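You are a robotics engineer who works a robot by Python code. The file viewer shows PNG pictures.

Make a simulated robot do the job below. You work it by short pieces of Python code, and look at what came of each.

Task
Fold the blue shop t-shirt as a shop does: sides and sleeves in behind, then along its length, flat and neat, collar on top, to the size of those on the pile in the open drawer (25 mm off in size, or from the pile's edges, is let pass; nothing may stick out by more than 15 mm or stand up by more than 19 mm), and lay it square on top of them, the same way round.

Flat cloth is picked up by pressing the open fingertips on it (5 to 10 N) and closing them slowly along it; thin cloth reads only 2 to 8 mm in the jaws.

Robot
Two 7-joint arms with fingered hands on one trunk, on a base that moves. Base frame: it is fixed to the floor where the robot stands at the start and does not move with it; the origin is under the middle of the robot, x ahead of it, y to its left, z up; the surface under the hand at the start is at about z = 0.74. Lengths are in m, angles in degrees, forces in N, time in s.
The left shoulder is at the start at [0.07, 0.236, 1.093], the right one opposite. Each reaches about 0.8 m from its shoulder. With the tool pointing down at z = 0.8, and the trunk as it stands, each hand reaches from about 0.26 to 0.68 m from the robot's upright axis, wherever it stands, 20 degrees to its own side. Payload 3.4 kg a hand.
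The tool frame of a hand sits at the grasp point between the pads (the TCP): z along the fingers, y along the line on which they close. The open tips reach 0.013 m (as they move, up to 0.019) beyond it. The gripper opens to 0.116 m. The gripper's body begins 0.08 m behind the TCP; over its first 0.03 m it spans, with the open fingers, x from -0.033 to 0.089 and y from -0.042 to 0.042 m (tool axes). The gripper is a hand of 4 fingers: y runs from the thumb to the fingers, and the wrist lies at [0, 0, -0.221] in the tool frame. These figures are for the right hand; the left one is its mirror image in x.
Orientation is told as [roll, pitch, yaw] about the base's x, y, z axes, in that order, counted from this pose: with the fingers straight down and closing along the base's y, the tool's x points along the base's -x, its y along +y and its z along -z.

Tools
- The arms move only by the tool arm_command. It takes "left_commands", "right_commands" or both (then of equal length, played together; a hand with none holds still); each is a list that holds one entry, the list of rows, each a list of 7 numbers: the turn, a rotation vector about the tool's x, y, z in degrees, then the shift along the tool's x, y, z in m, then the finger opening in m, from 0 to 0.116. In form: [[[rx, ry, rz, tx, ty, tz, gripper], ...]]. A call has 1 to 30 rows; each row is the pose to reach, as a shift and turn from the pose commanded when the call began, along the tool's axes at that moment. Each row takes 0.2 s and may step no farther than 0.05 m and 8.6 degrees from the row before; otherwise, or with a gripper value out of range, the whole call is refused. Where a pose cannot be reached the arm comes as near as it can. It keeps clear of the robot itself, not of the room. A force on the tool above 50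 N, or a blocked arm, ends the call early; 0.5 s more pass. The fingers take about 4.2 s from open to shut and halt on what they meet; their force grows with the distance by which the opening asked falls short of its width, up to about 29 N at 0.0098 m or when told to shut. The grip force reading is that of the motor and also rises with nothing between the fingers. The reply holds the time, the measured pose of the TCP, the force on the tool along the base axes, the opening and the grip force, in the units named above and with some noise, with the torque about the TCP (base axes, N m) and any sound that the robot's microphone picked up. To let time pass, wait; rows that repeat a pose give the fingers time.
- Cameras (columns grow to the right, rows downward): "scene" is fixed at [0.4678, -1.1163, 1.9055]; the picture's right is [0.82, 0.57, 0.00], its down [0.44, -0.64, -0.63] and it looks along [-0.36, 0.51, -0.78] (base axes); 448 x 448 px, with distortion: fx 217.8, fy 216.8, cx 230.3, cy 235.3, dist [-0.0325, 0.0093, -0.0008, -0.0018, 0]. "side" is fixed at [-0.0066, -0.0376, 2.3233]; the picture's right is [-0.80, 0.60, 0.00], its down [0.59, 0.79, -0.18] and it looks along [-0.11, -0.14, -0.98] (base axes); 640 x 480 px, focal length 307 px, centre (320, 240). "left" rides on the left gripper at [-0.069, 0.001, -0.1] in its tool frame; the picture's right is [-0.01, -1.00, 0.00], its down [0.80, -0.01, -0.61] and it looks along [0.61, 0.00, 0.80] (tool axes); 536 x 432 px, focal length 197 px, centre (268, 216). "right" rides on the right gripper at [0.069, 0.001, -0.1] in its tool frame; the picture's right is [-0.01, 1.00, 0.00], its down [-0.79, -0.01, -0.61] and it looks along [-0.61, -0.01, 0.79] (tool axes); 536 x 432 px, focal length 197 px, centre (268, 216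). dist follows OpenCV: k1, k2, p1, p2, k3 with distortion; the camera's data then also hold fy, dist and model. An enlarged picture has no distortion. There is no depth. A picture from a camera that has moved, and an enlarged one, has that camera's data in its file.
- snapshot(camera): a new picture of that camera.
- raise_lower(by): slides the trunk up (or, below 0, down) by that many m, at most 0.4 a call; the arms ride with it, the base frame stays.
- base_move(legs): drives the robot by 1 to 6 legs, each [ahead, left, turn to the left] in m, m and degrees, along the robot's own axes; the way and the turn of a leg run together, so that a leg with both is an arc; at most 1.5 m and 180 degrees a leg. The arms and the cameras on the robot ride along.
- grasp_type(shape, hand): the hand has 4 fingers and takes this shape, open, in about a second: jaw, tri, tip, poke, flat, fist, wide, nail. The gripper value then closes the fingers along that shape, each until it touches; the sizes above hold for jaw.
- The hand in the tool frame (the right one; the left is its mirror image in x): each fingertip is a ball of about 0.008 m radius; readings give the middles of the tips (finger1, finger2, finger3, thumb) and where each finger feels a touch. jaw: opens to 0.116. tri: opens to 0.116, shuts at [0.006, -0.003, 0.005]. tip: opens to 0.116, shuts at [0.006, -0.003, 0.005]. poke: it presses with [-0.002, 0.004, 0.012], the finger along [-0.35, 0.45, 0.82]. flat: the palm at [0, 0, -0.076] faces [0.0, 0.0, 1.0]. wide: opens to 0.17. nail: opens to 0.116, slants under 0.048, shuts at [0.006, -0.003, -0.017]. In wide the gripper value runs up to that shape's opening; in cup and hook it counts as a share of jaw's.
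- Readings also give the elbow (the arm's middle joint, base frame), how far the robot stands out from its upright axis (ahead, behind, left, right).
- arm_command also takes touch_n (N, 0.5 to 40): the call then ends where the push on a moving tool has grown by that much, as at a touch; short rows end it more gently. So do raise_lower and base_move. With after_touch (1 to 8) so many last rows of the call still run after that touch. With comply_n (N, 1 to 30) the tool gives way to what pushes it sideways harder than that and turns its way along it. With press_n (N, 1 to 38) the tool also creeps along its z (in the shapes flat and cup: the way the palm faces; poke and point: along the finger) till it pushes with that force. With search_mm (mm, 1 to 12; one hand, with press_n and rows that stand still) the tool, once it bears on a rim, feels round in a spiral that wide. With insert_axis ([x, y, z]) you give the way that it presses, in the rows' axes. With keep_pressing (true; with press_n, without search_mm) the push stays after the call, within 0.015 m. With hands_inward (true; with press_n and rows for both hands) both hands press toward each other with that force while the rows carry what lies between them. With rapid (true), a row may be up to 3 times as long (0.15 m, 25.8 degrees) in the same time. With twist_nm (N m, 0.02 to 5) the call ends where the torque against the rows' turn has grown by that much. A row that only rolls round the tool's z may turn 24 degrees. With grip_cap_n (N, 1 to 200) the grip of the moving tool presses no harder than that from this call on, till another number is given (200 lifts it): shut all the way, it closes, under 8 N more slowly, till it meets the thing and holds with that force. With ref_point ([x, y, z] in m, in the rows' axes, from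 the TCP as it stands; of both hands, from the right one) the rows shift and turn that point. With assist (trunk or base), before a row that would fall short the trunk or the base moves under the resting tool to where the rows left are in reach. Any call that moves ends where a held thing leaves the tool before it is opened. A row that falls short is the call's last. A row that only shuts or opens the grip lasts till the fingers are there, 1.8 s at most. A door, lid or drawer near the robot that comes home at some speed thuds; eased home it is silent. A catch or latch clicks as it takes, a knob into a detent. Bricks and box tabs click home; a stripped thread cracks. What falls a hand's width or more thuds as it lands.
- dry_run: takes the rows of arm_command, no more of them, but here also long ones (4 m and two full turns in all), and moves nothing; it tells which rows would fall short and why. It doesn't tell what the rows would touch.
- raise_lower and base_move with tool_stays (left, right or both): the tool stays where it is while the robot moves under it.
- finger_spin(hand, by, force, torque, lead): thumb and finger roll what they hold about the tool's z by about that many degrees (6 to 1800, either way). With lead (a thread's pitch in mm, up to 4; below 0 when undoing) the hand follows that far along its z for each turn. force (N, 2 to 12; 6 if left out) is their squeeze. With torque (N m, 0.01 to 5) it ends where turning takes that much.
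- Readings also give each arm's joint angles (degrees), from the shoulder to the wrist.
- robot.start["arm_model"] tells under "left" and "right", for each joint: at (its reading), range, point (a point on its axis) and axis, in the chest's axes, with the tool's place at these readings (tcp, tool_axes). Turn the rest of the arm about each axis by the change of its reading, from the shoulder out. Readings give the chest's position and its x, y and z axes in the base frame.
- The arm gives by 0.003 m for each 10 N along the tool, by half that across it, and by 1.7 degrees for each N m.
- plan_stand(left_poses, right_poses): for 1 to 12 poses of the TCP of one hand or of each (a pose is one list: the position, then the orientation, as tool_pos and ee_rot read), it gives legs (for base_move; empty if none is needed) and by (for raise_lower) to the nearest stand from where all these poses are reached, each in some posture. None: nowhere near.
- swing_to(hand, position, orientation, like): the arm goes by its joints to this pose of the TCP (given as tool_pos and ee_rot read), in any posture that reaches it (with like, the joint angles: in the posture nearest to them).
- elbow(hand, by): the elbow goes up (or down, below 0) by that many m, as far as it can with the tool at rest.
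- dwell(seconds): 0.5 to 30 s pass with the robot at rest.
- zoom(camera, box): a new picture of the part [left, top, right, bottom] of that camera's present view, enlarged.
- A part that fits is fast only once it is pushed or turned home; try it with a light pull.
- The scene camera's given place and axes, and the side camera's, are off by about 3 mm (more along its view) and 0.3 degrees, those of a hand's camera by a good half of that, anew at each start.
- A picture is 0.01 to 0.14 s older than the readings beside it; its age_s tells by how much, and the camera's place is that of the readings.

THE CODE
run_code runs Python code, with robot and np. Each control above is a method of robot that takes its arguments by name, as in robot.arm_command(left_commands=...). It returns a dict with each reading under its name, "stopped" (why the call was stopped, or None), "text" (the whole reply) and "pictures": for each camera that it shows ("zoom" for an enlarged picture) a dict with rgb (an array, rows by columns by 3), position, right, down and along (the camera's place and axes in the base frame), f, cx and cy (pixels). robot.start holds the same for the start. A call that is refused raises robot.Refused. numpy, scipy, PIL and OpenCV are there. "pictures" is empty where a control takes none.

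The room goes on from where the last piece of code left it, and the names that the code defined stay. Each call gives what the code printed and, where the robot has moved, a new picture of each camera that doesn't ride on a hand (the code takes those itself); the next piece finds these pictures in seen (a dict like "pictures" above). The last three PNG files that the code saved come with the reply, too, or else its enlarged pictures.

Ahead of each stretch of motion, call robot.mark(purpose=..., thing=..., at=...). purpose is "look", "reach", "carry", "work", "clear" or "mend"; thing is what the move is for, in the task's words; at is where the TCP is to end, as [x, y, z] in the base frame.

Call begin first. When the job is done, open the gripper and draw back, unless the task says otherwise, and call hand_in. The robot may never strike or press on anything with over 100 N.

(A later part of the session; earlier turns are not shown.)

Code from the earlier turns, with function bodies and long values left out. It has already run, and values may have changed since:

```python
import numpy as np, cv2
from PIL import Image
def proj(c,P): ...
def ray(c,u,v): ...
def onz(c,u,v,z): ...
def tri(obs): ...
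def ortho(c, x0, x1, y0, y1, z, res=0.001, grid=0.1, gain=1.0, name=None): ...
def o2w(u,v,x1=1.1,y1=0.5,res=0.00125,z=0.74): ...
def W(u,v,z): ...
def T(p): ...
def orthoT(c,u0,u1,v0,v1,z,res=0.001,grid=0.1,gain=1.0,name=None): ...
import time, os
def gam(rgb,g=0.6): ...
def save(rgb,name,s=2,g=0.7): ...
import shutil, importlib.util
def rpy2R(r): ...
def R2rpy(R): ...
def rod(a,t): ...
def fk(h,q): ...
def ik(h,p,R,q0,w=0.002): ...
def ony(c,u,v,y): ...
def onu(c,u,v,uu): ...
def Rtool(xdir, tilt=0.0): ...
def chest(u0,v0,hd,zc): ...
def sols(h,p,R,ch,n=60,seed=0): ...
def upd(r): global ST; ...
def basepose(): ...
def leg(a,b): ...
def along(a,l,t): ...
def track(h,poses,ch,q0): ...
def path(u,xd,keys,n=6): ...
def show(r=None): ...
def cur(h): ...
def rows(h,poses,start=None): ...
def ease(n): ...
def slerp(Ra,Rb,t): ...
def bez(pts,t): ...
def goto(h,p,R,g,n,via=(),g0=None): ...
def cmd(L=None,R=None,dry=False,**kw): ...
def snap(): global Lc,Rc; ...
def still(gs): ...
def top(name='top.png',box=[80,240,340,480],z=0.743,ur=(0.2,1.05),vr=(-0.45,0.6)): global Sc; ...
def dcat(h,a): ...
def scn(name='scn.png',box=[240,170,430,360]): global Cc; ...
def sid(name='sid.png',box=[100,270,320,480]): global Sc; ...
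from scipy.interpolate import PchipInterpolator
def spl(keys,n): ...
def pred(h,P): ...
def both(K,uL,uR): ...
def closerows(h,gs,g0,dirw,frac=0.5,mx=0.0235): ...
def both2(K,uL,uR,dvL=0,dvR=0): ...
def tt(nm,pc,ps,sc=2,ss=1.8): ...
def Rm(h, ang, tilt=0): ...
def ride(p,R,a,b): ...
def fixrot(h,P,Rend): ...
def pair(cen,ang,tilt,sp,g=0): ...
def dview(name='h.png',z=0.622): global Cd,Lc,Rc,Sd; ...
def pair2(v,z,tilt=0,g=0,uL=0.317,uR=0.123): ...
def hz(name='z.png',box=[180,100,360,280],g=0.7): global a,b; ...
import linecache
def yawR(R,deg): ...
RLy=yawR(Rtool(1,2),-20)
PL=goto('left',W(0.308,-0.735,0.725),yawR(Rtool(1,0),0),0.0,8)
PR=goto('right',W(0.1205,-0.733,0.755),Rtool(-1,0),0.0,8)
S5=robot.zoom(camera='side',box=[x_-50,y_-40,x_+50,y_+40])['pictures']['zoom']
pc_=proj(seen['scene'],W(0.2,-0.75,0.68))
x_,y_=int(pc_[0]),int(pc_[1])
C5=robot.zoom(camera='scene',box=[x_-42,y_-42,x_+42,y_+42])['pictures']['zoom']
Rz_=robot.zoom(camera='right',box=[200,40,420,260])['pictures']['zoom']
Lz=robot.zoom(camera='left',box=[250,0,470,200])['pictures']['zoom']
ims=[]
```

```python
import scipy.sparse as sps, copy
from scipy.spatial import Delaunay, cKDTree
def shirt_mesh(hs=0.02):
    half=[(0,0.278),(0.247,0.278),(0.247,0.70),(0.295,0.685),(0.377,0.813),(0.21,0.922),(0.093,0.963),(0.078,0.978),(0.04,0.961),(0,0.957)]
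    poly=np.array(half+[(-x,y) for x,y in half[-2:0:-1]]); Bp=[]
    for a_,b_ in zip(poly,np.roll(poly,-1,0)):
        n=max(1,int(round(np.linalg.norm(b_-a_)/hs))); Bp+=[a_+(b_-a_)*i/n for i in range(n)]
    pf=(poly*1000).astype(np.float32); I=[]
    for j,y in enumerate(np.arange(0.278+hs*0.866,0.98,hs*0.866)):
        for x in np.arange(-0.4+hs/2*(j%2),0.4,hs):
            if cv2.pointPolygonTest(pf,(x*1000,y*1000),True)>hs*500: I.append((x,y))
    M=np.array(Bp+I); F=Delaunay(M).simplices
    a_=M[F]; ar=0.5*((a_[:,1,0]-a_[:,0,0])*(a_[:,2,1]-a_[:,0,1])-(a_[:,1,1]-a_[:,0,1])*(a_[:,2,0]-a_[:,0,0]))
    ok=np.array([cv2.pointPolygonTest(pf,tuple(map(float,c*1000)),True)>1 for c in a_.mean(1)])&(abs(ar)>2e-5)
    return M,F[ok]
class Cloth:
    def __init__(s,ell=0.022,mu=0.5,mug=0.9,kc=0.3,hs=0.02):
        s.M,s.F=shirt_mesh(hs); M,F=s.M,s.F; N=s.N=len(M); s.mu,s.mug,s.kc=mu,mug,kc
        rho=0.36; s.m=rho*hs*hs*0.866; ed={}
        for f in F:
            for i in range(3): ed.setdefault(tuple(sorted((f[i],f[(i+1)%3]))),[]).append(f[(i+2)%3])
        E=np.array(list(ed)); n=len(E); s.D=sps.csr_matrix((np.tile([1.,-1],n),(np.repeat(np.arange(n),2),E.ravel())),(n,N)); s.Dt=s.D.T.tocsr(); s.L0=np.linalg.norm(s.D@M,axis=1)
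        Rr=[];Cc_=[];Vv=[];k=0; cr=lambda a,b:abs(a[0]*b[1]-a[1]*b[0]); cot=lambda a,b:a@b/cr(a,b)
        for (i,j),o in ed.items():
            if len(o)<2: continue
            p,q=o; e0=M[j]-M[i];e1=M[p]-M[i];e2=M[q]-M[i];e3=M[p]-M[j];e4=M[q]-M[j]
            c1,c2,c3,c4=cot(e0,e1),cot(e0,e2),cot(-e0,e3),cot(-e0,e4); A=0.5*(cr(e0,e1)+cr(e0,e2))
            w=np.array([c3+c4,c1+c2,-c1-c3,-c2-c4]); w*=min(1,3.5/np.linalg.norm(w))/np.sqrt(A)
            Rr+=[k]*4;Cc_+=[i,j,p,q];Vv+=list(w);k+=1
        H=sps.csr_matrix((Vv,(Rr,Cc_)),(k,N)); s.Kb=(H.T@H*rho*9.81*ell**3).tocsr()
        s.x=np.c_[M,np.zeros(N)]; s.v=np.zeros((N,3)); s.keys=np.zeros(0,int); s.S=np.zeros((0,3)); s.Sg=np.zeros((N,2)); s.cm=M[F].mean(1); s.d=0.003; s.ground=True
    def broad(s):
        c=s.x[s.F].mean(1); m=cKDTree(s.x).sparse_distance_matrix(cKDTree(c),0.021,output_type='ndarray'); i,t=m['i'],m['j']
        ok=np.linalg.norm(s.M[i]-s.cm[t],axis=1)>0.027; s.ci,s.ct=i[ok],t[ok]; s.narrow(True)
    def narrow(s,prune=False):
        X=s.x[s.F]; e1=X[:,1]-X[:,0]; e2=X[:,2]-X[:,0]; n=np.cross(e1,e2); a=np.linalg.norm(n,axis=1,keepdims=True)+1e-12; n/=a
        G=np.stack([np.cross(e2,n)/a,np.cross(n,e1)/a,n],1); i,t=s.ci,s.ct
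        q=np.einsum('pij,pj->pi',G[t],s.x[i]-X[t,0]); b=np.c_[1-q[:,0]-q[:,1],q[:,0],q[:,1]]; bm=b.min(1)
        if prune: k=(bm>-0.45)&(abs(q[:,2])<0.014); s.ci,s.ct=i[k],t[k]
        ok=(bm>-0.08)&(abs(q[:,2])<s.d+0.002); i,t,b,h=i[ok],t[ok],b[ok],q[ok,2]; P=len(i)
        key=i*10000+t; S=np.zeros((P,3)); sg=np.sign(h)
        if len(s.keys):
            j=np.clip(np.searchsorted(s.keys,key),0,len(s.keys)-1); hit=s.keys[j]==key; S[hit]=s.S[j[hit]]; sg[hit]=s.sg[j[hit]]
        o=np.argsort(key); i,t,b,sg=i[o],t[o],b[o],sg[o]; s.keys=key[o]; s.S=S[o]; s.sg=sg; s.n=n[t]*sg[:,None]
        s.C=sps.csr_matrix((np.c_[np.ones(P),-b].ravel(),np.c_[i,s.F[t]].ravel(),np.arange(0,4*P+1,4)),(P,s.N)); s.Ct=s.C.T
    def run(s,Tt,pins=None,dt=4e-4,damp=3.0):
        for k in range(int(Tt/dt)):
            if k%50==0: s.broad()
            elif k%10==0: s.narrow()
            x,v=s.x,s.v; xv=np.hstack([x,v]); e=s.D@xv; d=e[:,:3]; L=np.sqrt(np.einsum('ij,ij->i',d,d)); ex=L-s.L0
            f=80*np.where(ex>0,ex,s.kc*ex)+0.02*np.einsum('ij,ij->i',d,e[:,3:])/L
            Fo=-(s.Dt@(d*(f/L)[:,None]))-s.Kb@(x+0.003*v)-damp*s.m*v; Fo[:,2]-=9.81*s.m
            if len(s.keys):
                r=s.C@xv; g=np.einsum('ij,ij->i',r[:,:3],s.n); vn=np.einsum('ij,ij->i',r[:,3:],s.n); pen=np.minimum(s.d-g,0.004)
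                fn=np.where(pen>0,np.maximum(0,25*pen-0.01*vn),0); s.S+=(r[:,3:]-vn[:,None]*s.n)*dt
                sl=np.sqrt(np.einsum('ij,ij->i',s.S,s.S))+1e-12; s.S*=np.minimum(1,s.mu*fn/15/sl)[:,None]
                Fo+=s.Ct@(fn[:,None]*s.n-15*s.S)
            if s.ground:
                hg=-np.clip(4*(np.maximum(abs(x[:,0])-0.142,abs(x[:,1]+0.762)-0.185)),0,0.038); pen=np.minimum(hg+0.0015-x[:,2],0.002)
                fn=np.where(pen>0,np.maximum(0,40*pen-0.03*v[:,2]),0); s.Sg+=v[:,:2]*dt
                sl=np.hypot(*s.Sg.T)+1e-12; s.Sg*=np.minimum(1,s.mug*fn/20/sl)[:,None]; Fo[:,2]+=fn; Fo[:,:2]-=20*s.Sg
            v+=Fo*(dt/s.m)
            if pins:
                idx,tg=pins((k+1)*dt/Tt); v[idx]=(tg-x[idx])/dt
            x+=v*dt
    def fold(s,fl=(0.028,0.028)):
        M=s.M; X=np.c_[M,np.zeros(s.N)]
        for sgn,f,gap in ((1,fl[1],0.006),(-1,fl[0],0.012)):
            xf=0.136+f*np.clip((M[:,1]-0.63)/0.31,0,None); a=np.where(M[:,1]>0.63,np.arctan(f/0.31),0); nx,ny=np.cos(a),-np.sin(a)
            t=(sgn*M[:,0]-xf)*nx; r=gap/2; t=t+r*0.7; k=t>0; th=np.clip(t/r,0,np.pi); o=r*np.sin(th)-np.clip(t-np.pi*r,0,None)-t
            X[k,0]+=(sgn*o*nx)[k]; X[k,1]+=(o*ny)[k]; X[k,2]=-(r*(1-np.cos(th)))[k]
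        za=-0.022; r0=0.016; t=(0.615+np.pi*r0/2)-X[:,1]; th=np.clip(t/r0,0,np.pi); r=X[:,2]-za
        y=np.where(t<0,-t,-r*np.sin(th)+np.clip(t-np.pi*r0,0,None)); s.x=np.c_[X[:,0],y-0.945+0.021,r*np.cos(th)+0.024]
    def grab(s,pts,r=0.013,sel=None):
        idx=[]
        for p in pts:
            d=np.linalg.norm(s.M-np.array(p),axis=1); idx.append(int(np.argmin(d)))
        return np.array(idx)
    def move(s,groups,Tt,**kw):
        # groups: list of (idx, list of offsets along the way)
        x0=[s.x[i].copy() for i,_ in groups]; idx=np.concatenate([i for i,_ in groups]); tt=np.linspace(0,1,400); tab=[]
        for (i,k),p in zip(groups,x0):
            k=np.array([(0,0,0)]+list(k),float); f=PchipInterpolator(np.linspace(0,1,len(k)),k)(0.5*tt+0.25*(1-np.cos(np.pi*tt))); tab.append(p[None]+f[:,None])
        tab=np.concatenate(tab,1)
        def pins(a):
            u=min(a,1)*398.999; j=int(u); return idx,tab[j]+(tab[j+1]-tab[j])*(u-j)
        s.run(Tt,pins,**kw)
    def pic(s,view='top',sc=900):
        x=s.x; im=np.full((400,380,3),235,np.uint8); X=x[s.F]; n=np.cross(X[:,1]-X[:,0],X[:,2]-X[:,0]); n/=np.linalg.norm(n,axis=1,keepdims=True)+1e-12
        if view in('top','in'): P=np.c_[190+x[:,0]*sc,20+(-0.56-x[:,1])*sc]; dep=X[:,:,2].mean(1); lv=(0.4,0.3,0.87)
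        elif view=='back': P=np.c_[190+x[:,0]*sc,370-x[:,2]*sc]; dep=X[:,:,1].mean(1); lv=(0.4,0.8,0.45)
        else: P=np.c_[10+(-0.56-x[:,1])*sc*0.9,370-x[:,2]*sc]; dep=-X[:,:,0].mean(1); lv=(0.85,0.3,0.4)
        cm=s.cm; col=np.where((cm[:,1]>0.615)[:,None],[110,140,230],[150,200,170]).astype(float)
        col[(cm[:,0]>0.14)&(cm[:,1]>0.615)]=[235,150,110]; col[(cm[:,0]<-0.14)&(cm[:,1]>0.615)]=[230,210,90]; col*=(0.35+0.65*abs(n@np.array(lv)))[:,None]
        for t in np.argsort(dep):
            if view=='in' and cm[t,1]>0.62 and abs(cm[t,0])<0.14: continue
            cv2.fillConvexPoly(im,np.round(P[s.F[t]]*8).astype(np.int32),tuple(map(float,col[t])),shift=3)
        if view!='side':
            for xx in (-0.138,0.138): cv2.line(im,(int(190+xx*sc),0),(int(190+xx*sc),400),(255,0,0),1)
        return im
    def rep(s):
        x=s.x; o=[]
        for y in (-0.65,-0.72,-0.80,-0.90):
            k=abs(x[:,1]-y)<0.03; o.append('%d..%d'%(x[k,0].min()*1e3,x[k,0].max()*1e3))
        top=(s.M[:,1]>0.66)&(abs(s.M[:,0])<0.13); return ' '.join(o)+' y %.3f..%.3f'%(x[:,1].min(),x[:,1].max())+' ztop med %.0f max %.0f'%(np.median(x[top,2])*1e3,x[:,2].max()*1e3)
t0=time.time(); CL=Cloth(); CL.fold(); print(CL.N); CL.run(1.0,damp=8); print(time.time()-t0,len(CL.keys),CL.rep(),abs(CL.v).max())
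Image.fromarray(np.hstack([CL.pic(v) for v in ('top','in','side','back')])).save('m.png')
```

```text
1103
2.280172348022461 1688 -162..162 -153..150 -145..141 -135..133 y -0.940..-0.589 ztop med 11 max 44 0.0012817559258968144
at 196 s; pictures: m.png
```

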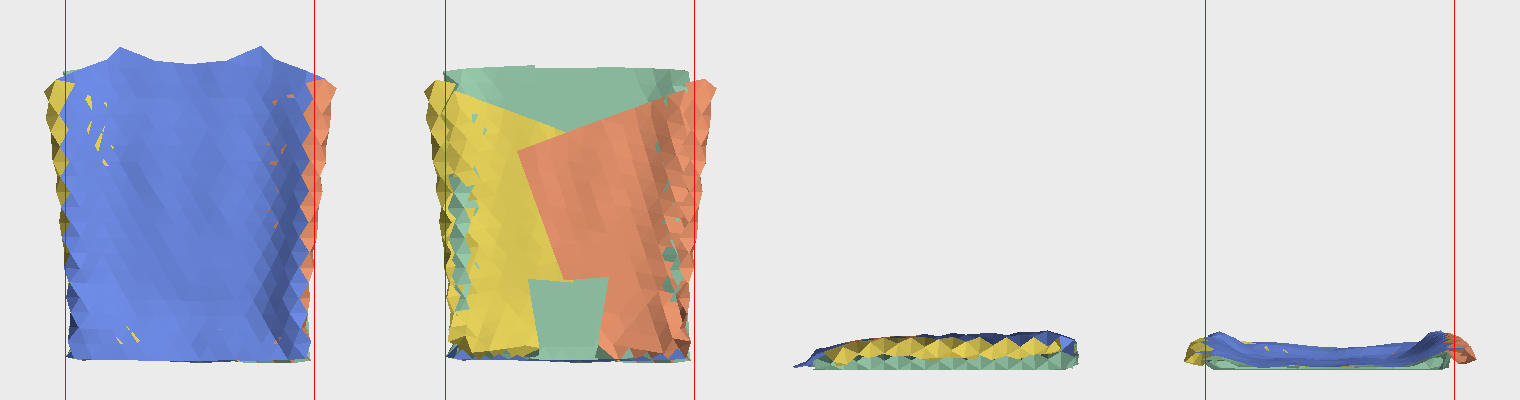

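```python
def near_all(s,pts,r=0.012):
    d=np.min([np.hypot(s.x[:,0]-p[0],s.x[:,1]-p[1]) for p in pts],0); return np.where(d<r)[0]
rowsI=[]; t0=time.time()
for ell,mu in ((0.011,0.5),(0.015,0.5)):
    s_=Cloth(ell=ell,mu=mu); s_.fold((0,0)); s_.run(0.8,damp=8); print(ell,mu,'rest',s_.rep())
    i_=near_all(s_,[(x,-0.938) for x in (-0.112,-0.075,0.075,0.112)])
    s_.move([(i_,[(0,0.05,0.09),(0,0.14,0.19),(0,0.24,0.29),(0,0.31,0.385)])],2.5); s_.move([(i_,[(0,0,0.001)])],1.0)
    pk=[s_.pic('back'),s_.pic('side')]
    s_.move([(i_,[(0,-0.015,-0.05),(0,-0.085,-0.15),(0,-0.18,-0.25),(0,-0.26,-0.33),(0,-0.31,-0.38)])],3.0); s_.run(0.4); print('after',s_.rep(),time.time()-t0)
    rowsI.append(np.hstack(pk+[s_.pic('top'),s_.pic('in')]))
Image.fromarray(np.vstack(rowsI)).save('m.png')
```

```text
0.011 0.5 rest -138..138 -136..136 -134..131 -134..130 y -0.937..-0.592 ztop med 13 max 50
after -123..139 -129..139 -137..140 -135..130 y -0.925..-0.610 ztop med 27 max 62 15.252763748168945
0.015 0.5 rest -138..138 -136..136 -134..132 -135..130 y -0.942..-0.592 ztop med 13 max 49
after -131..158 -133..150 -136..142 -137..128 y -0.935..-0.595 ztop med 28 max 50 31.928407430648804
at 196 s; pictures: m.png
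```

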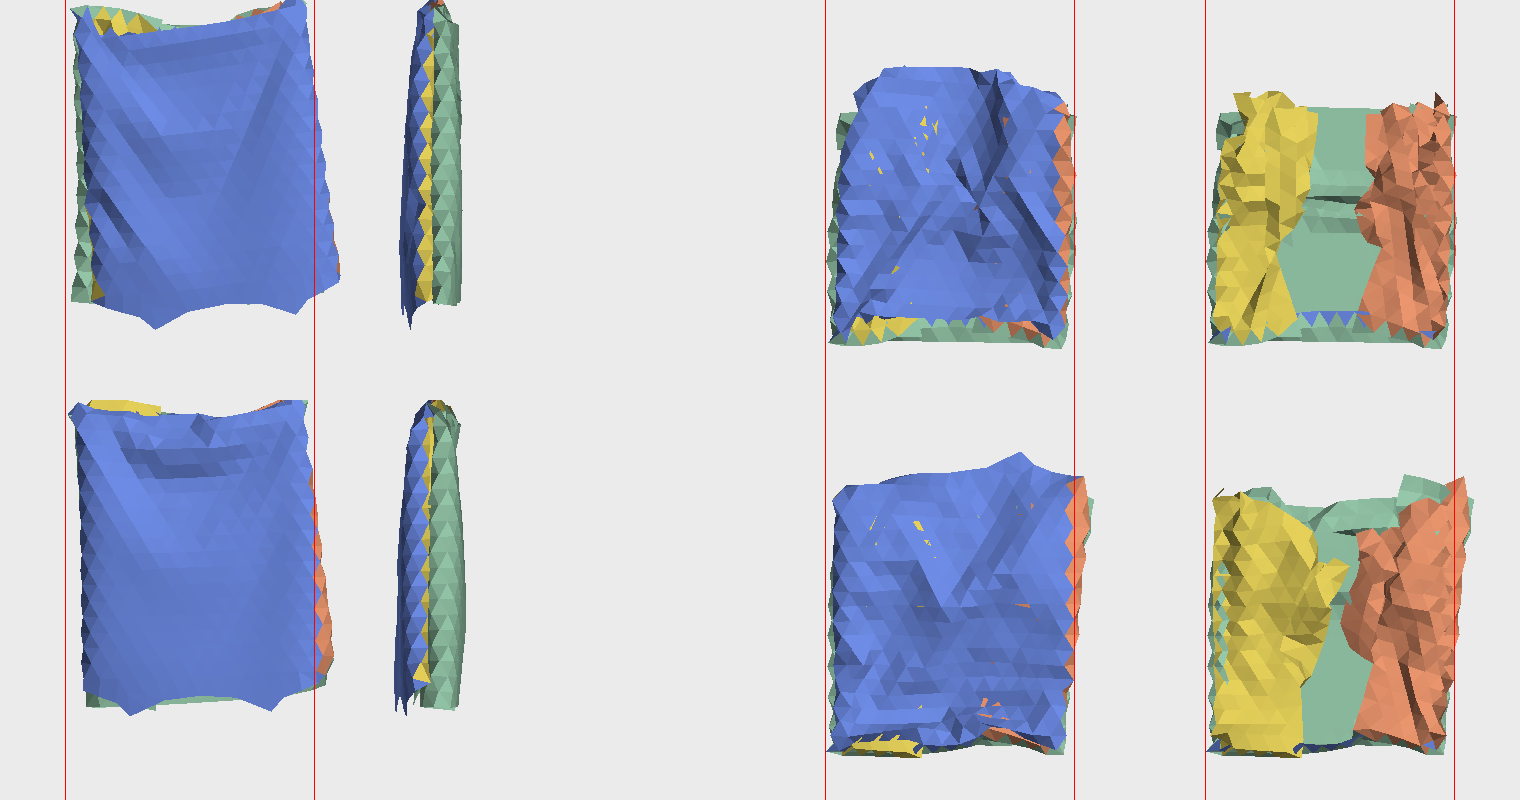

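```python
def crs(a,b): return np.stack([a[:,1]*b[:,2]-a[:,2]*b[:,1],a[:,2]*b[:,0]-a[:,0]*b[:,2],a[:,0]*b[:,1]-a[:,1]*b[:,0]],1)
dt_=lambda a,b: np.einsum('ij,ij->i',a,b)
class Bend:
    # stands in for Kb: hinge moments that level off (and set, if plastic)
    def __init__(b,s,ell,ty,plastic):
        ed={}
        for f in s.F:
            for i in range(3): ed.setdefault(tuple(sorted((f[i],f[(i+1)%3]))),[]).append(f[(i+2)%3])
        b.H=np.array([(o[0],o[1],i,j) for (i,j),o in ed.items() if len(o)==2]); n=len(b.H); b.k=0.36*9.81*ell**3*1.5; b.ty=ty; b.pl=plastic
        b.Sc=sps.csr_matrix((np.ones(4*n),(b.H.T.ravel(),np.arange(4*n))),(s.N,4*n)); b.t0=np.zeros(n); b.th=None; b.c=0
    def __matmul__(b,x):
        b.c+=1
        if b.c%2==0: return b.last
        x1,x2,x3,x4=[x[b.H[:,i]] for i in range(4)]; E=x4-x3; le=np.sqrt(dt_(E,E)); e=E/le[:,None]
        N1=crs(x1-x3,x1-x4); N2=crs(x2-x4,x2-x3); th=np.arctan2(dt_(crs(N1,N2),e),dt_(N1,N2))
        if b.th is not None: th=b.th+(th-b.th+np.pi)%(2*np.pi)-np.pi
        b.th=th; d=th-b.t0; m=np.clip(d,-b.ty,b.ty)
        if b.pl: b.t0+=d-m
        else: m=m/(1+(abs(d-m)/0.5)**2)
        m=m+np.sign(th)*np.clip(abs(th)-2.9,0,None)
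        A=N1*(b.k*m/np.maximum(dt_(N1,N1),2e-8))[:,None]; B_=N2*(b.k*m/np.maximum(dt_(N2,N2),2e-8))[:,None]
        u1=A*le[:,None]; u2=B_*le[:,None]; u3=A*dt_(x1-x4,e)[:,None]+B_*dt_(x2-x4,e)[:,None]
        b.last=-(b.Sc@np.vstack([u1,u2,u3,-u1-u2-u3])); return b.last
def make(ell,ty,pl,mu,kc,fl):
    s=Cloth(ell=ell,mu=mu,kc=kc); s.fold(fl); s.Kb=Bend(s,ell,ty,pl); s.run(0.5,damp=10)
    # pat: press the high spots down
    for zc in (0.03,0.024,0.02):
        for _ in range(25): s.x[:,2]=np.where(s.x[:,2]>zc,s.x[:,2]-0.0004,s.x[:,2]); s.run(0.004,damp=30)
    s.run(0.4,damp=10); return s
def hangtest(s_):
    i_=near_all(s_,[(x,-0.938) for x in (-0.112,-0.075,0.075,0.112)])
    s_.move([(i_,[(0,0.05,0.09),(0,0.14,0.19),(0,0.24,0.29),(0,0.31,0.385)])],2.0); s_.move([(i_,[(0,0,0.001)])],0.8)
    pk=[s_.pic('back')]
    s_.move([(i_,[(0,-0.03,-0.045),(0,-0.10,-0.13),(0,-0.19,-0.23),(0,-0.27,-0.32),(0,-0.32,-0.38)])],2.2); s_.run(0.3); print(' after',s_.rep())
    return pk+[s_.pic('top'),s_.pic('in')]
rowsI=[]; t0=time.time()
for par in ((0.03,0.12,True,0.5,0.1),(0.026,0.3,False,0.5,0.1)):
    s_=make(*par,(0,0)); print(par,'rest',s_.rep(),abs(s_.v).max()); p0_=s_.pic('top')
    rowsI.append(np.hstack([p0_]+hangtest(s_))); print(time.time()-t0)
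Image.fromarray(np.vstack(rowsI)).save('m.png')
```

```text
(0.03, 0.12, True, 0.5, 0.1) rest -142..138 -137..134 -136..133 -135..134 y -0.934..-0.592 ztop med 12 max 47 0.0019656169110449247
 after -143..151 -140..151 -142..148 -141..140 y -0.948..-0.595 ztop med 12 max 56
21.891350746154785
(0.026, 0.3, False, 0.5, 0.1) rest -139..139 -138..135 -136..133 -135..132 y -0.940..-0.592 ztop med 13 max 48 0.0054237529717413475
 after -164..154 -160..162 -145..153 -137..143 y -0.951..-0.599 ztop med 13 max 49
42.52305459976196
at 196 s; pictures: m.png
```

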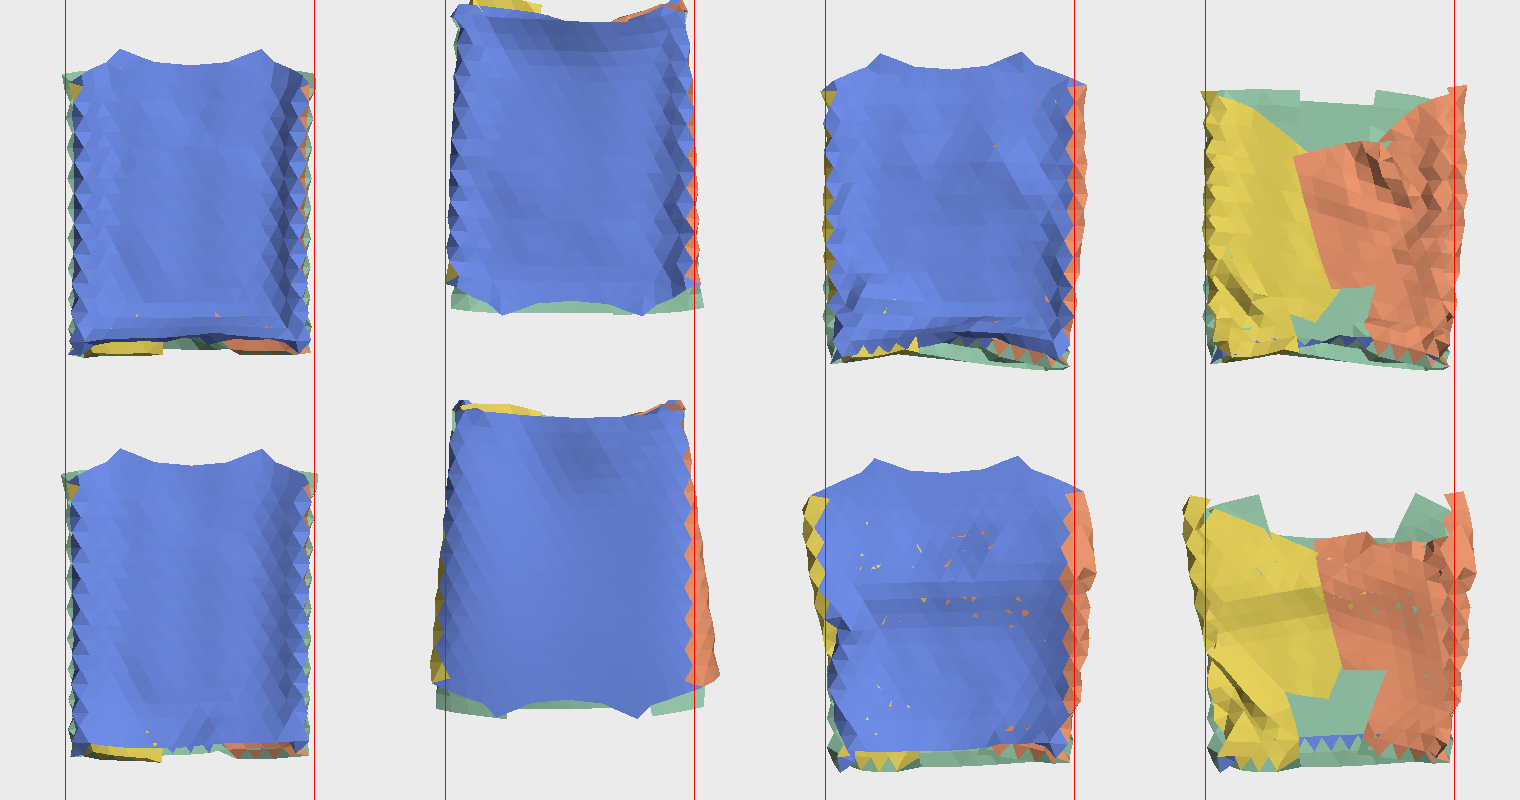

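```python
PAR=[(0.026,0.3,False,0.5,0.1),(0.03,0.12,True,0.5,0.1)]
t0=time.time(); BASE=[make(*p,(0.032,0.032)) for p in PAR]
for b_ in BASE: print(b_.rep())
def gtop(s,sg): return s.grab([(sg*0.08,0.96),(sg*0.112,0.95)])
def ghem(s,sg): return s.grab([(sg*0.08,0.29),(sg*0.112,0.29)])
def planA(s,H=0.27,inw=0.0,hem=False):
    G=[np.r_[gtop(s,sg),ghem(s,sg)] if hem else gtop(s,sg) for sg in (-1,1)]
    up=[(0,-(max(0,h-0.02)),h) for h in np.linspace(0,H,5)[1:]]
    s.move([(g,up) for g in G],2.0); s.move([(g,[(-sg*inw,0,0)]) for g,sg in zip(G,(-1,1))],0.8); pk=[s.pic('back')]
    s.move([(g,[(sg*inw*w,(H-0.02)-max(0,h-0.02),h-H) for h,w in zip(np.linspace(H,0,6)[1:],(0,0,0.3,0.8,1))]) for g,sg in zip(G,(-1,1))],2.4); s.run(0.3)
    return pk+[s.pic('top'),s.pic('in')]
rowsI=[]
for nm_,kw in (('A',dict(H=0.27)),('U',dict(H=0.33,hem=True))):
    row=[]
    for b_ in BASE:
        s_=copy.deepcopy(b_); row+=planA(s_,**kw); print(nm_,s_.rep(),round(time.time()-t0))
    rowsI.append(np.hstack(row))
save(np.vstack(rowsI),'m.png',0.75,1.0)
```

```text
-167..164 -160..154 -149..146 -136..133 y -0.935..-0.591 ztop med 11 max 49
-165..160 -156..152 -148..144 -135..134 y -0.934..-0.591 ztop med 11 max 48
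A -143..138 -138..139 -151..155 -144..144 y -0.941..-0.602 ztop med 17 max 52 25
A -142..138 -142..146 -151..157 -144..146 y -0.940..-0.603 ztop med 20 max 49 42
U -149..144 -158..154 -164..159 -146..141 y -0.956..-0.608 ztop med 10 max 57 58
U -153..149 -155..156 -158..158 -135..137 y -0.938..-0.610 ztop med 15 max 66 74
at 196 s; pictures: m.png
```

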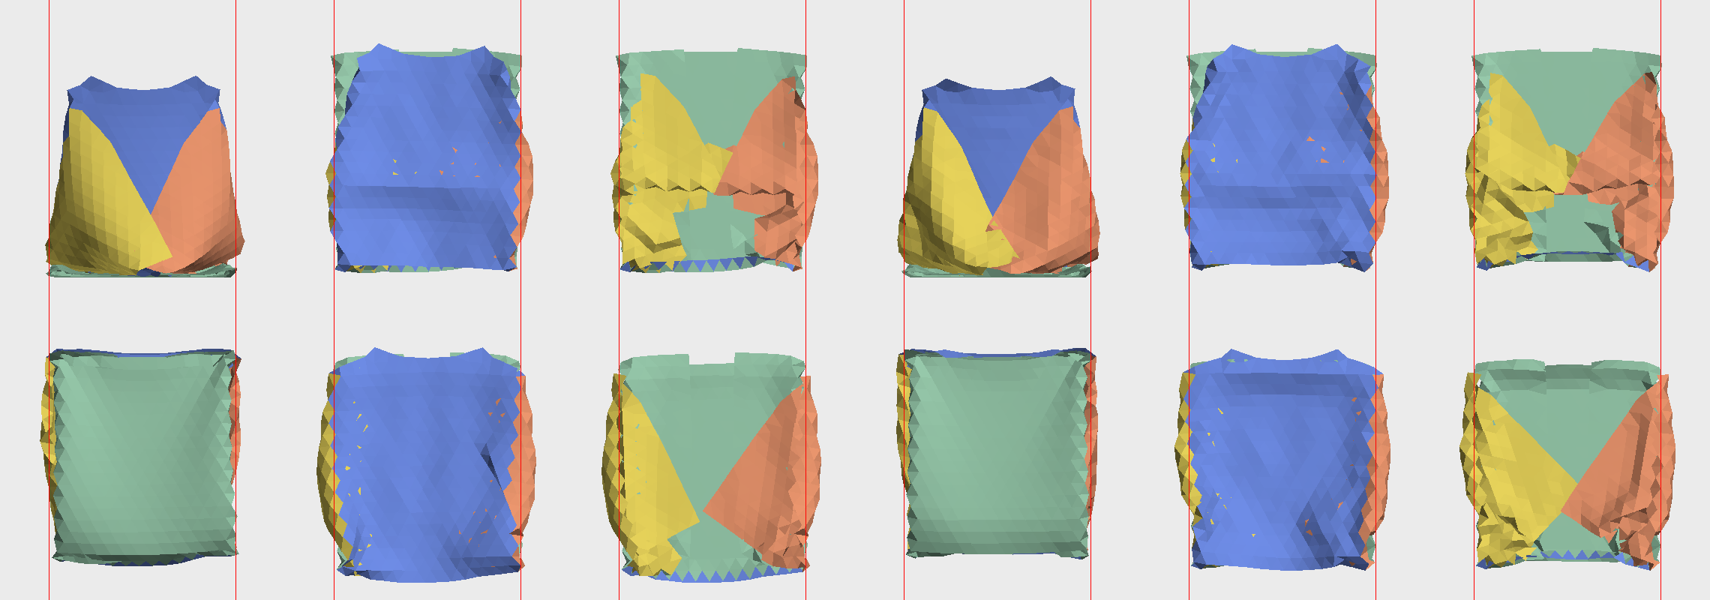

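```python
def path2(s,keys,Tt,sides=(-1,1),extra=()):
    # keys: (inward, dy, dz) offsets from the present grip
    s.move([(gtop(s,sg),[(-sg*k[0],k[1],k[2]) for k in keys]) for sg in sides]+list(extra),Tt)
def tryall(cases,bases,nm='m.png'):
    t0=time.time(); rowsI=[]
    for name,fn in cases:
        row=[]
        for b_ in bases:
            s_=copy.deepcopy(b_); fn(s_); s_.run(0.25); print(name,s_.rep(),round(time.time()-t0)); row+=[s_.pic('top'),s_.pic('in')]
        rowsI.append(np.hstack(row))
    if len(bases)==1:
        while len(rowsI)%3: rowsI.append(rowsI[-1]*0)
        rowsI=[np.hstack(rowsI[i:i+3]) for i in range(0,len(rowsI),3)]
    save(np.vstack(rowsI),nm,0.7,1.0)
up=lambda H:[(0,-(H/2-0.015),H/2),(0,-(H-0.015),H)]
cases=[('H13',lambda s:path2(s,up(0.13)+[(0,-0.05,0.065),(0,0,0.003)],2.5)),
('H13 in6',lambda s:path2(s,up(0.13)+[(0.06,-0.10,0.12),(0.06,-0.04,0.055),(0.04,-0.01,0.02),(0,0,0.006)],3.2)),
('H18',lambda s:path2(s,up(0.18)+[(0,-0.075,0.09),(0,0,0.003)],2.8)),
('H18 in6',lambda s:path2(s,up(0.18)+[(0.06,-0.15,0.17),(0.06,-0.07,0.085),(0.05,-0.015,0.025),(0,0,0.006)],3.5)),
('H8 in6',lambda s:path2(s,up(0.08)+[(0.06,-0.05,0.07),(0.06,-0.02,0.03),(0.04,-0.005,0.01),(0,0,0.006)],3.0)),
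('H15 taut',lambda s:path2(s,[(0,-0.015,0.08),(0,-0.05,0.16),(0.05,-0.05,0.15),(0.06,-0.015,0.08),(0.05,0,0.02),(0,0,0.006)],3.2))]
tryall(cases,BASE[:1])
```

```text
H13 -165..166 -159..154 -149..147 -136..133 y -0.936..-0.590 ztop med 11 max 49 9
H13 in6 -139..138 -139..145 -145..143 -136..133 y -0.935..-0.597 ztop med 12 max 49 20
H18 -165..166 -160..154 -148..147 -136..134 y -0.935..-0.591 ztop med 11 max 49 30
H18 in6 -143..137 -148..134 -147..141 -136..133 y -0.935..-0.595 ztop med 12 max 49 42
H8 in6 -168..141 -159..150 -148..143 -136..133 y -0.935..-0.588 ztop med 11 max 49 53
H15 taut -139..138 -138..145 -143..141 -137..135 y -0.932..-0.591 ztop med 12 max 48 65
at 196 s; pictures: m.png
```

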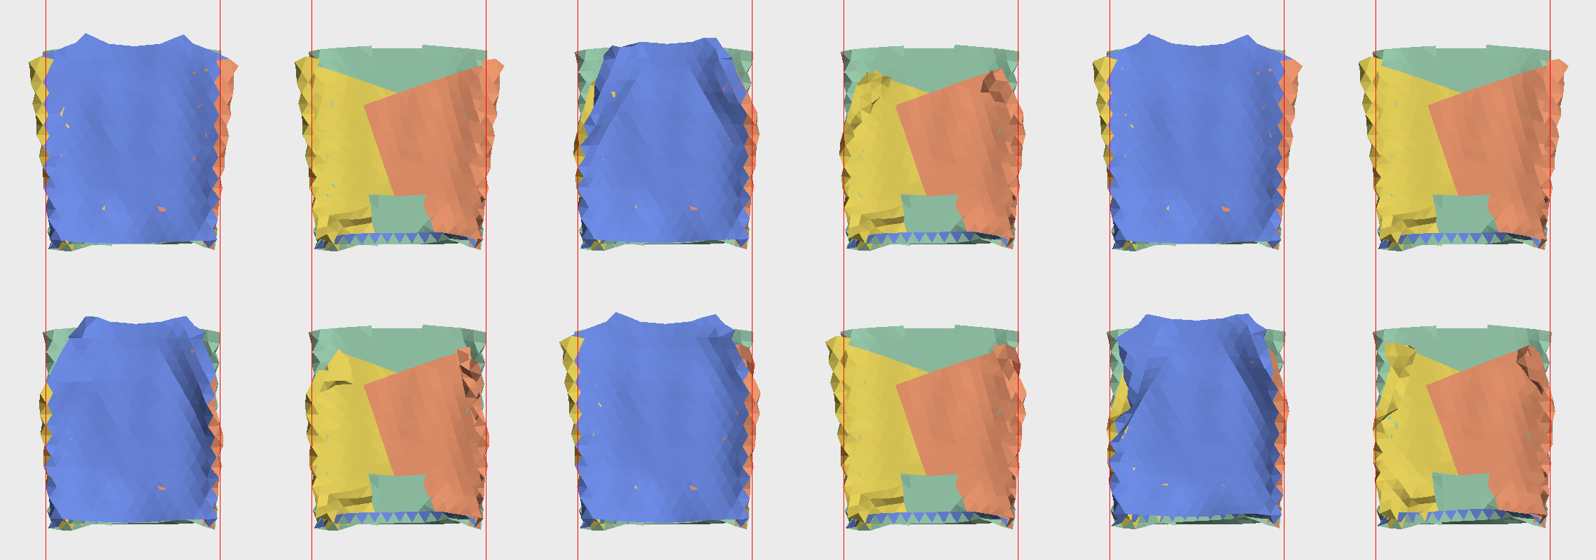

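```python
def layers_at(s,p,r=0.02):
    d=np.hypot(s.x[:,0]-p[0],s.x[:,1]-p[1]); out=[]
    for k in ((s.M[:,1]>0.62)&(abs(s.M[:,0])<0.16),(s.M[:,1]>0.62)&(s.M[:,0]>0.17),(s.M[:,1]<0.6)&(abs(s.M[:,0])<0.135),(s.M[:,1]<0.6)&(s.M[:,0]>0.14)):
        j=np.where(k)[0]; out.append(j[np.argmin(d[j])])
    return np.array(out)
NOW=[]
for b_ in BASE:
    s_=copy.deepcopy(b_); s_.gF=layers_at(s_,(0.11,-0.645)); s_.gN=gtop(s_,-1); print(np.round(s_.M[s_.gF],3).tolist())
    s_.move([(s_.gF,[(0,-0.035,0.04),(0,-0.09,0.085)]),(s_.gN,[(0,-0.035,0.05),(0,-0.113,0.12)])],1.6); s_.run(0.001); NOW.append(s_)
def both_(s,kN,kF,Tt=2.4):
    # keys are offsets from the pinch places: (inward, dy, dz)
    s.move([(s.gN,[(k[0],k[1]+0.113,k[2]-0.12) for k in kN]),(s.gF,[(-k[0],k[1]+0.09,k[2]-0.085) for k in kF])],Tt)
kN4=[(0.045,-0.08,0.13),(0.045,-0.035,0.06),(0.03,-0.008,0.02),(0,0,0.006)]
cases=[('F in4',lambda s:both_(s,kN4,[(0.04,-0.05,0.085),(0.04,-0.02,0.04),(0.025,-0.005,0.012),(0,0,0.002)])),
('F in7',lambda s:both_(s,kN4,[(0.07,-0.05,0.085),(0.07,-0.02,0.035),(0.04,-0.005,0.012),(0,0,0.002)])),
('F hi in5',lambda s:both_(s,kN4,[(0.05,-0.08,0.14),(0.05,-0.03,0.05),(0.03,-0.005,0.015),(0,0,0.002)]))]
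tryall(cases,NOW)
Image.fromarray(np.hstack([NOW[0].pic(v) for v in ('top','back','side')])).save('n.png')
```

```text
[[0.12, 0.919], [0.227, 0.911], [0.11, 0.313], [0.17, 0.313]]
[[0.12, 0.919], [0.227, 0.911], [0.11, 0.313], [0.17, 0.313]]
F in4 -135..150 -152..152 -148..148 -136..133 y -0.935..-0.596 ztop med 15 max 49 8
F in4 -147..133 -152..150 -147..145 -135..134 y -0.934..-0.617 ztop med 18 max 59 17
F in7 -127..138 -143..149 -146..145 -136..134 y -0.935..-0.591 ztop med 15 max 49 26
F in7 -144..129 -151..144 -147..145 -135..135 y -0.932..-0.617 ztop med 18 max 49 35
F hi in5 -165..139 -156..149 -149..147 -136..133 y -0.935..-0.594 ztop med 15 max 49 44
F hi in5 -143..137 -150..148 -146..145 -135..135 y -0.933..-0.617 ztop med 17 max 48 53
at 196 s; pictures: m.png, n.png
```

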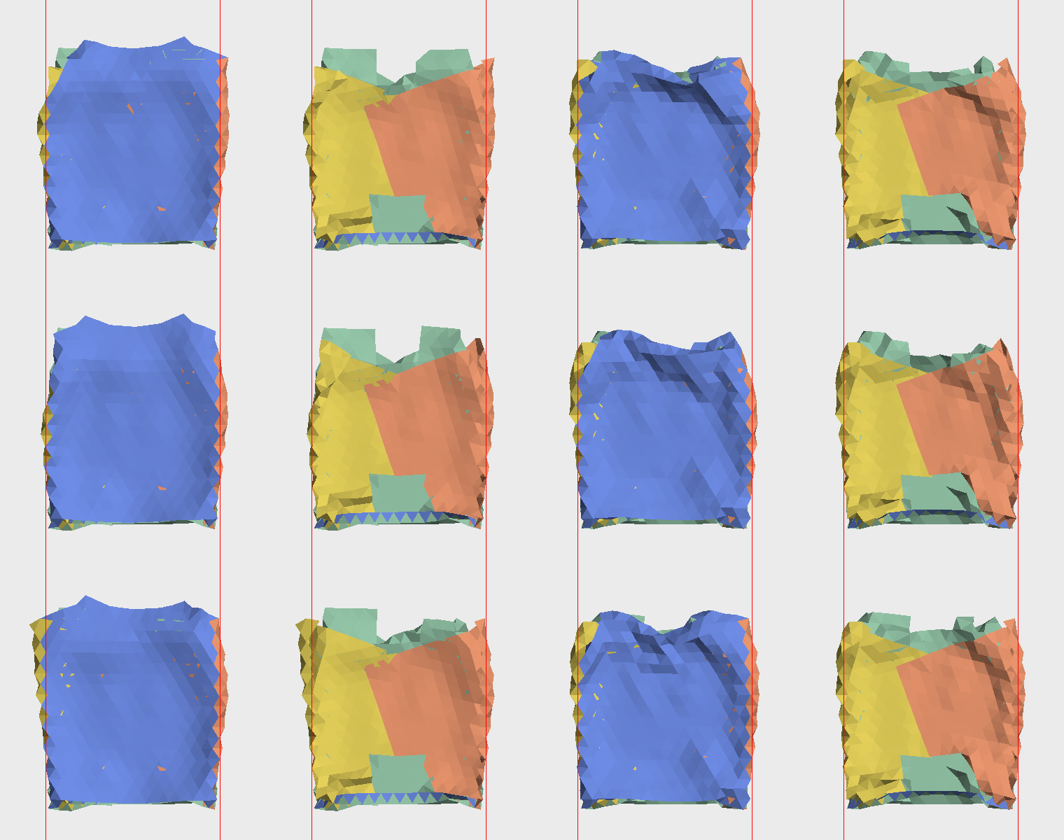

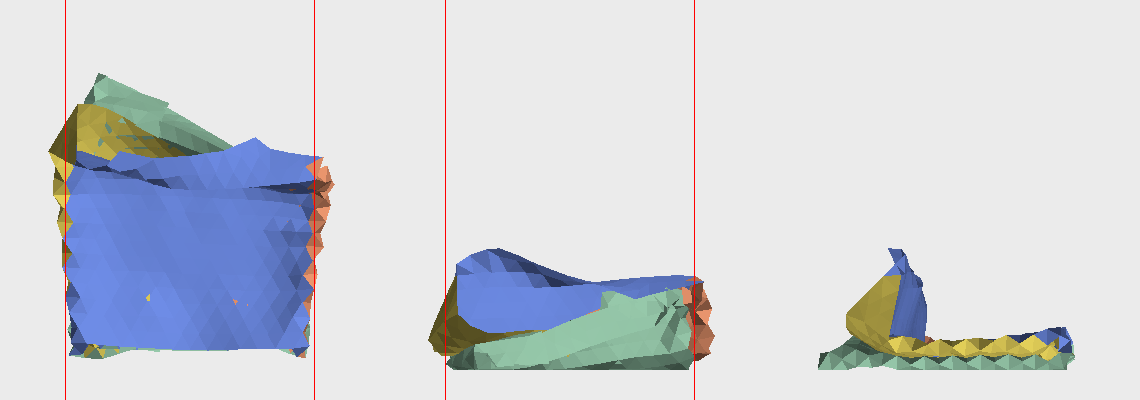

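```python
def one(keys,Tt=3.2,sg=-1): return lambda s:path2(s,keys,Tt,sides=(sg,))
cases=[
('a',one([(0.01,-0.04,0.07),(0.07,-0.07,0.14),(0.12,-0.05,0.12),(0.11,-0.02,0.05),(0.06,-0.005,0.02),(0,0,0.006)])),
('b',one([(0.01,-0.05,0.08),(0.07,-0.10,0.16),(0.15,-0.07,0.14),(0.15,-0.03,0.05),(0.08,-0.005,0.02),(0,0,0.006)],3.6)),
('c',one([(0.01,-0.05,0.08),(0.06,-0.11,0.15),(0.12,-0.12,0.11),(0.10,-0.08,0.04),(0.05,-0.03,0.02),(0,0,0.006)],3.6)),
('d',one([(0.02,-0.02,0.07),(0.08,-0.03,0.14),(0.12,-0.02,0.11),(0.10,-0.005,0.04),(0.05,0,0.015),(0,0,0.006)])),
('e',one([(0.02,-0.02,0.07),(0.06,-0.03,0.12),(0.085,-0.02,0.10),(0.08,-0.005,0.04),(0.04,0,0.015),(0,0,0.006)])),
('f',one([(0.02,-0.02,0.07),(0.10,-0.03,0.15),(0.18,-0.03,0.12),(0.17,-0.02,0.04),(0.09,0,0.02),(0,0,0.006)],3.8))]
tryall(cases,BASE[:1])
```

```text
a -139..164 -137..154 -136..147 -137..133 y -0.934..-0.592 ztop med 13 max 49 8
b -139..163 -137..155 -135..149 -137..133 y -0.933..-0.590 ztop med 13 max 49 17
c -139..166 -137..154 -137..146 -136..133 y -0.935..-0.592 ztop med 13 max 51 26
d -139..164 -137..156 -136..149 -137..133 y -0.933..-0.590 ztop med 13 max 54 34
e -139..165 -138..155 -139..148 -137..133 y -0.934..-0.591 ztop med 12 max 49 42
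f -144..167 -138..164 -136..154 -137..136 y -0.930..-0.569 ztop med 12 max 48 52
at 196 s; pictures: m.png
```

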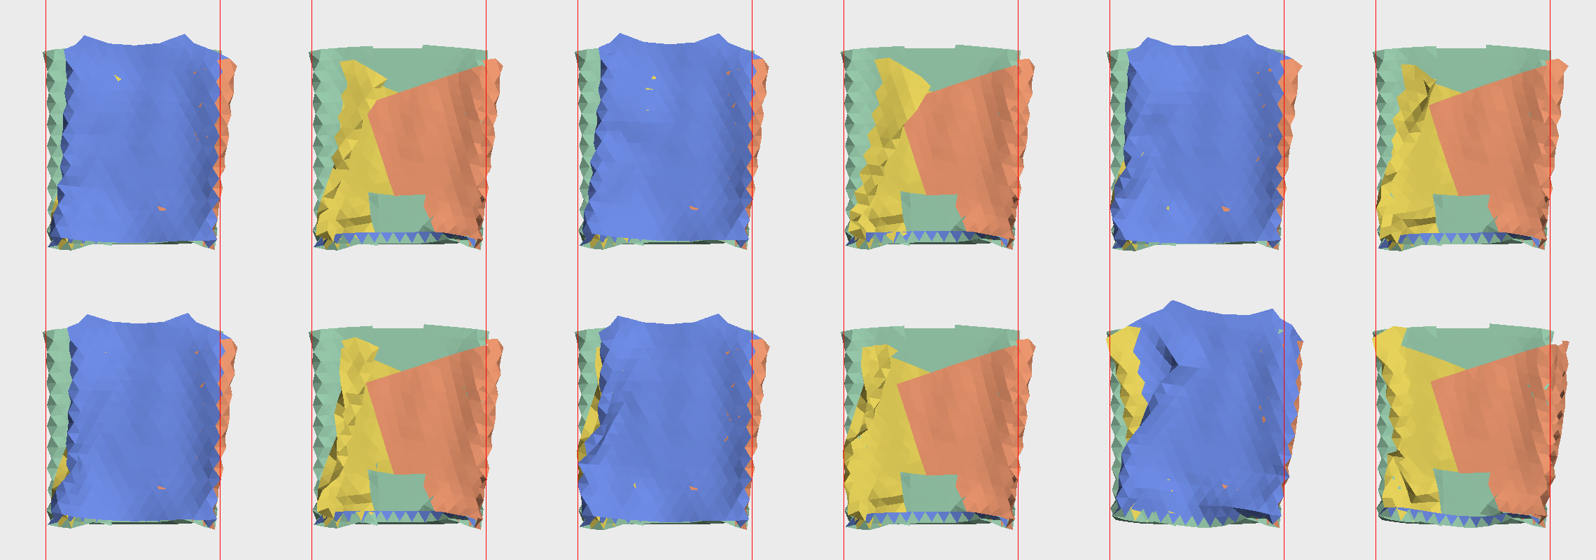

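```python
def seq(shF,endN,dyN=0.0,inw=0.12):
    def f(s):
        both_(s,[(0.01,-0.07,0.08),(0.02,-0.04,0.06)],[(shF,-0.035,0.045),(shF,0,0.0)],1.5)
        ks=[(0.07,-0.07,0.14),(inw,-0.05,0.12),(inw-0.01,-0.02,0.05),(0.06-endN/2,-0.005,0.02),(-endN,dyN,0.006)]
        s.move([(s.gN,[(k[0]-0.02,k[1]+0.04,k[2]-0.06) for k in ks])],2.8)
    return f
tryall([('i',seq(0,0.025,-0.003)),('ii',seq(0.018,0.018)),('iii',seq(0.008,0.025,-0.003))],NOW)
```

```text
i -123..157 -134..152 -135..143 -137..132 y -0.935..-0.593 ztop med 16 max 54 11
i -125..155 -134..154 -137..144 -137..132 y -0.933..-0.605 ztop med 17 max 48 22
ii -123..152 -135..151 -136..144 -137..133 y -0.934..-0.606 ztop med 18 max 48 33
ii -126..154 -134..152 -138..144 -137..131 y -0.933..-0.618 ztop med 19 max 54 43
iii -123..159 -135..153 -135..143 -137..132 y -0.935..-0.595 ztop med 18 max 53 53
iii -126..153 -135..153 -137..142 -137..132 y -0.932..-0.607 ztop med 18 max 48 63
at 196 s; pictures: m.png
```

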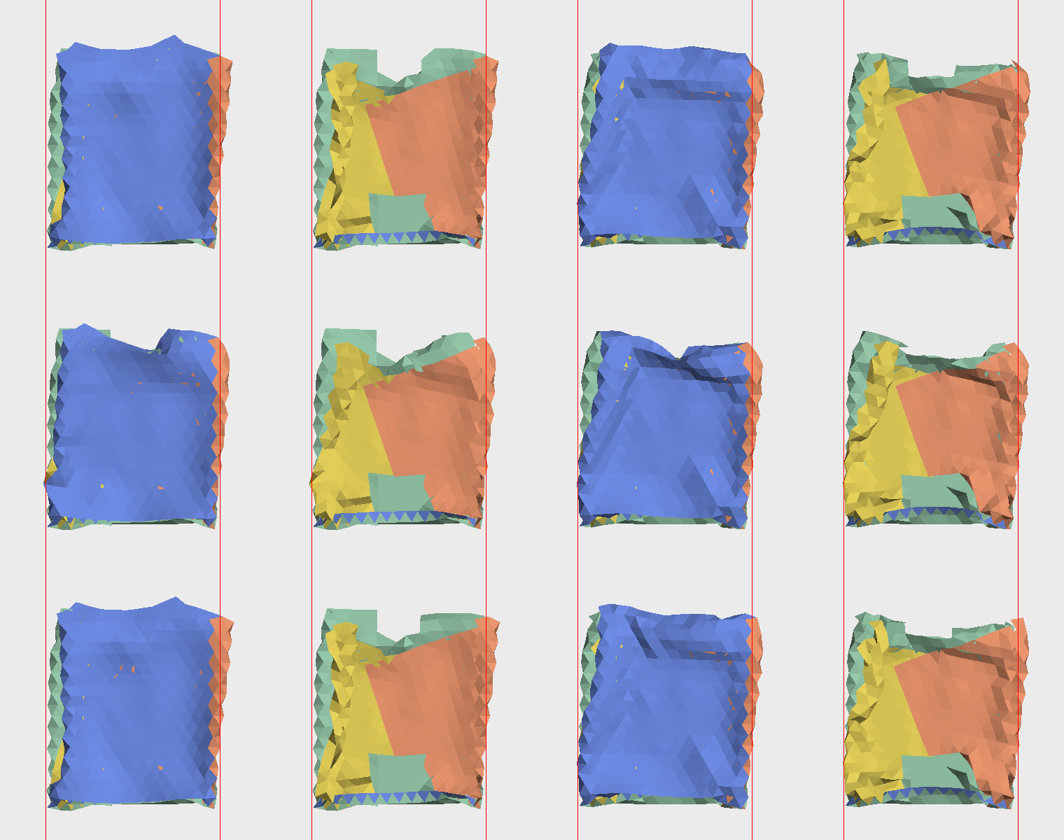

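```python
robot.mark(purpose='mend',thing='blue shop t-shirt',at=list(W(0.3045,-0.643,0.641)))
PL=goto('left',W(0.3045,-0.643,0.6425),RLy,0.0,12,via=[W(0.311,-0.675,0.722),W(0.309,-0.648,0.688)])
PR=goto('right',W(0.130,-0.645,0.683),Rtool(-1,0),0.0,12,via=[W(0.121,-0.675,0.735)])
pred('left',PL); pred('right',PR)
r=cmd(PL,PR); show()
hz(box=[160,80,400,320]); dview()
```

```text
left elbow u max 0.543 err 0.0 last q [ 42.  60. -76. 123.  54. -78.  37.] [ 0.54  -0.453  0.937]
right elbow u max -0.131 err 0.0 last q [  93.    5. -119.  105.  -95.   61.  108.] [-0.131 -0.698  1.053]
t 198.7 stopped None base [  0.061  -0.324 -83.1  ] chest z 1.0533 out [0.4, 0.26, 0.53, 0.3]
left T [ 0.3041 -0.6433  0.6432] rot [2.1, -0.3, 139.0] F [ 0.2 -0.2  1.7] w 0.0089 gf 29.3 elb [ 0.538 -0.45   0.939] q [ 41.  61. -75. 123.  54. -77.  37.]
right T [ 0.1292 -0.6446  0.683 ] rot [0.3, 0.0, -20.9] F [-0.8 -0.4  0.8] w 0.0099 gf 28.7 elb [-0.131 -0.698  1.056] q [  94.    5. -120.  106.  -95.   61.  108.]
at 199 s; pictures: scene, side, z.png, h.png
```

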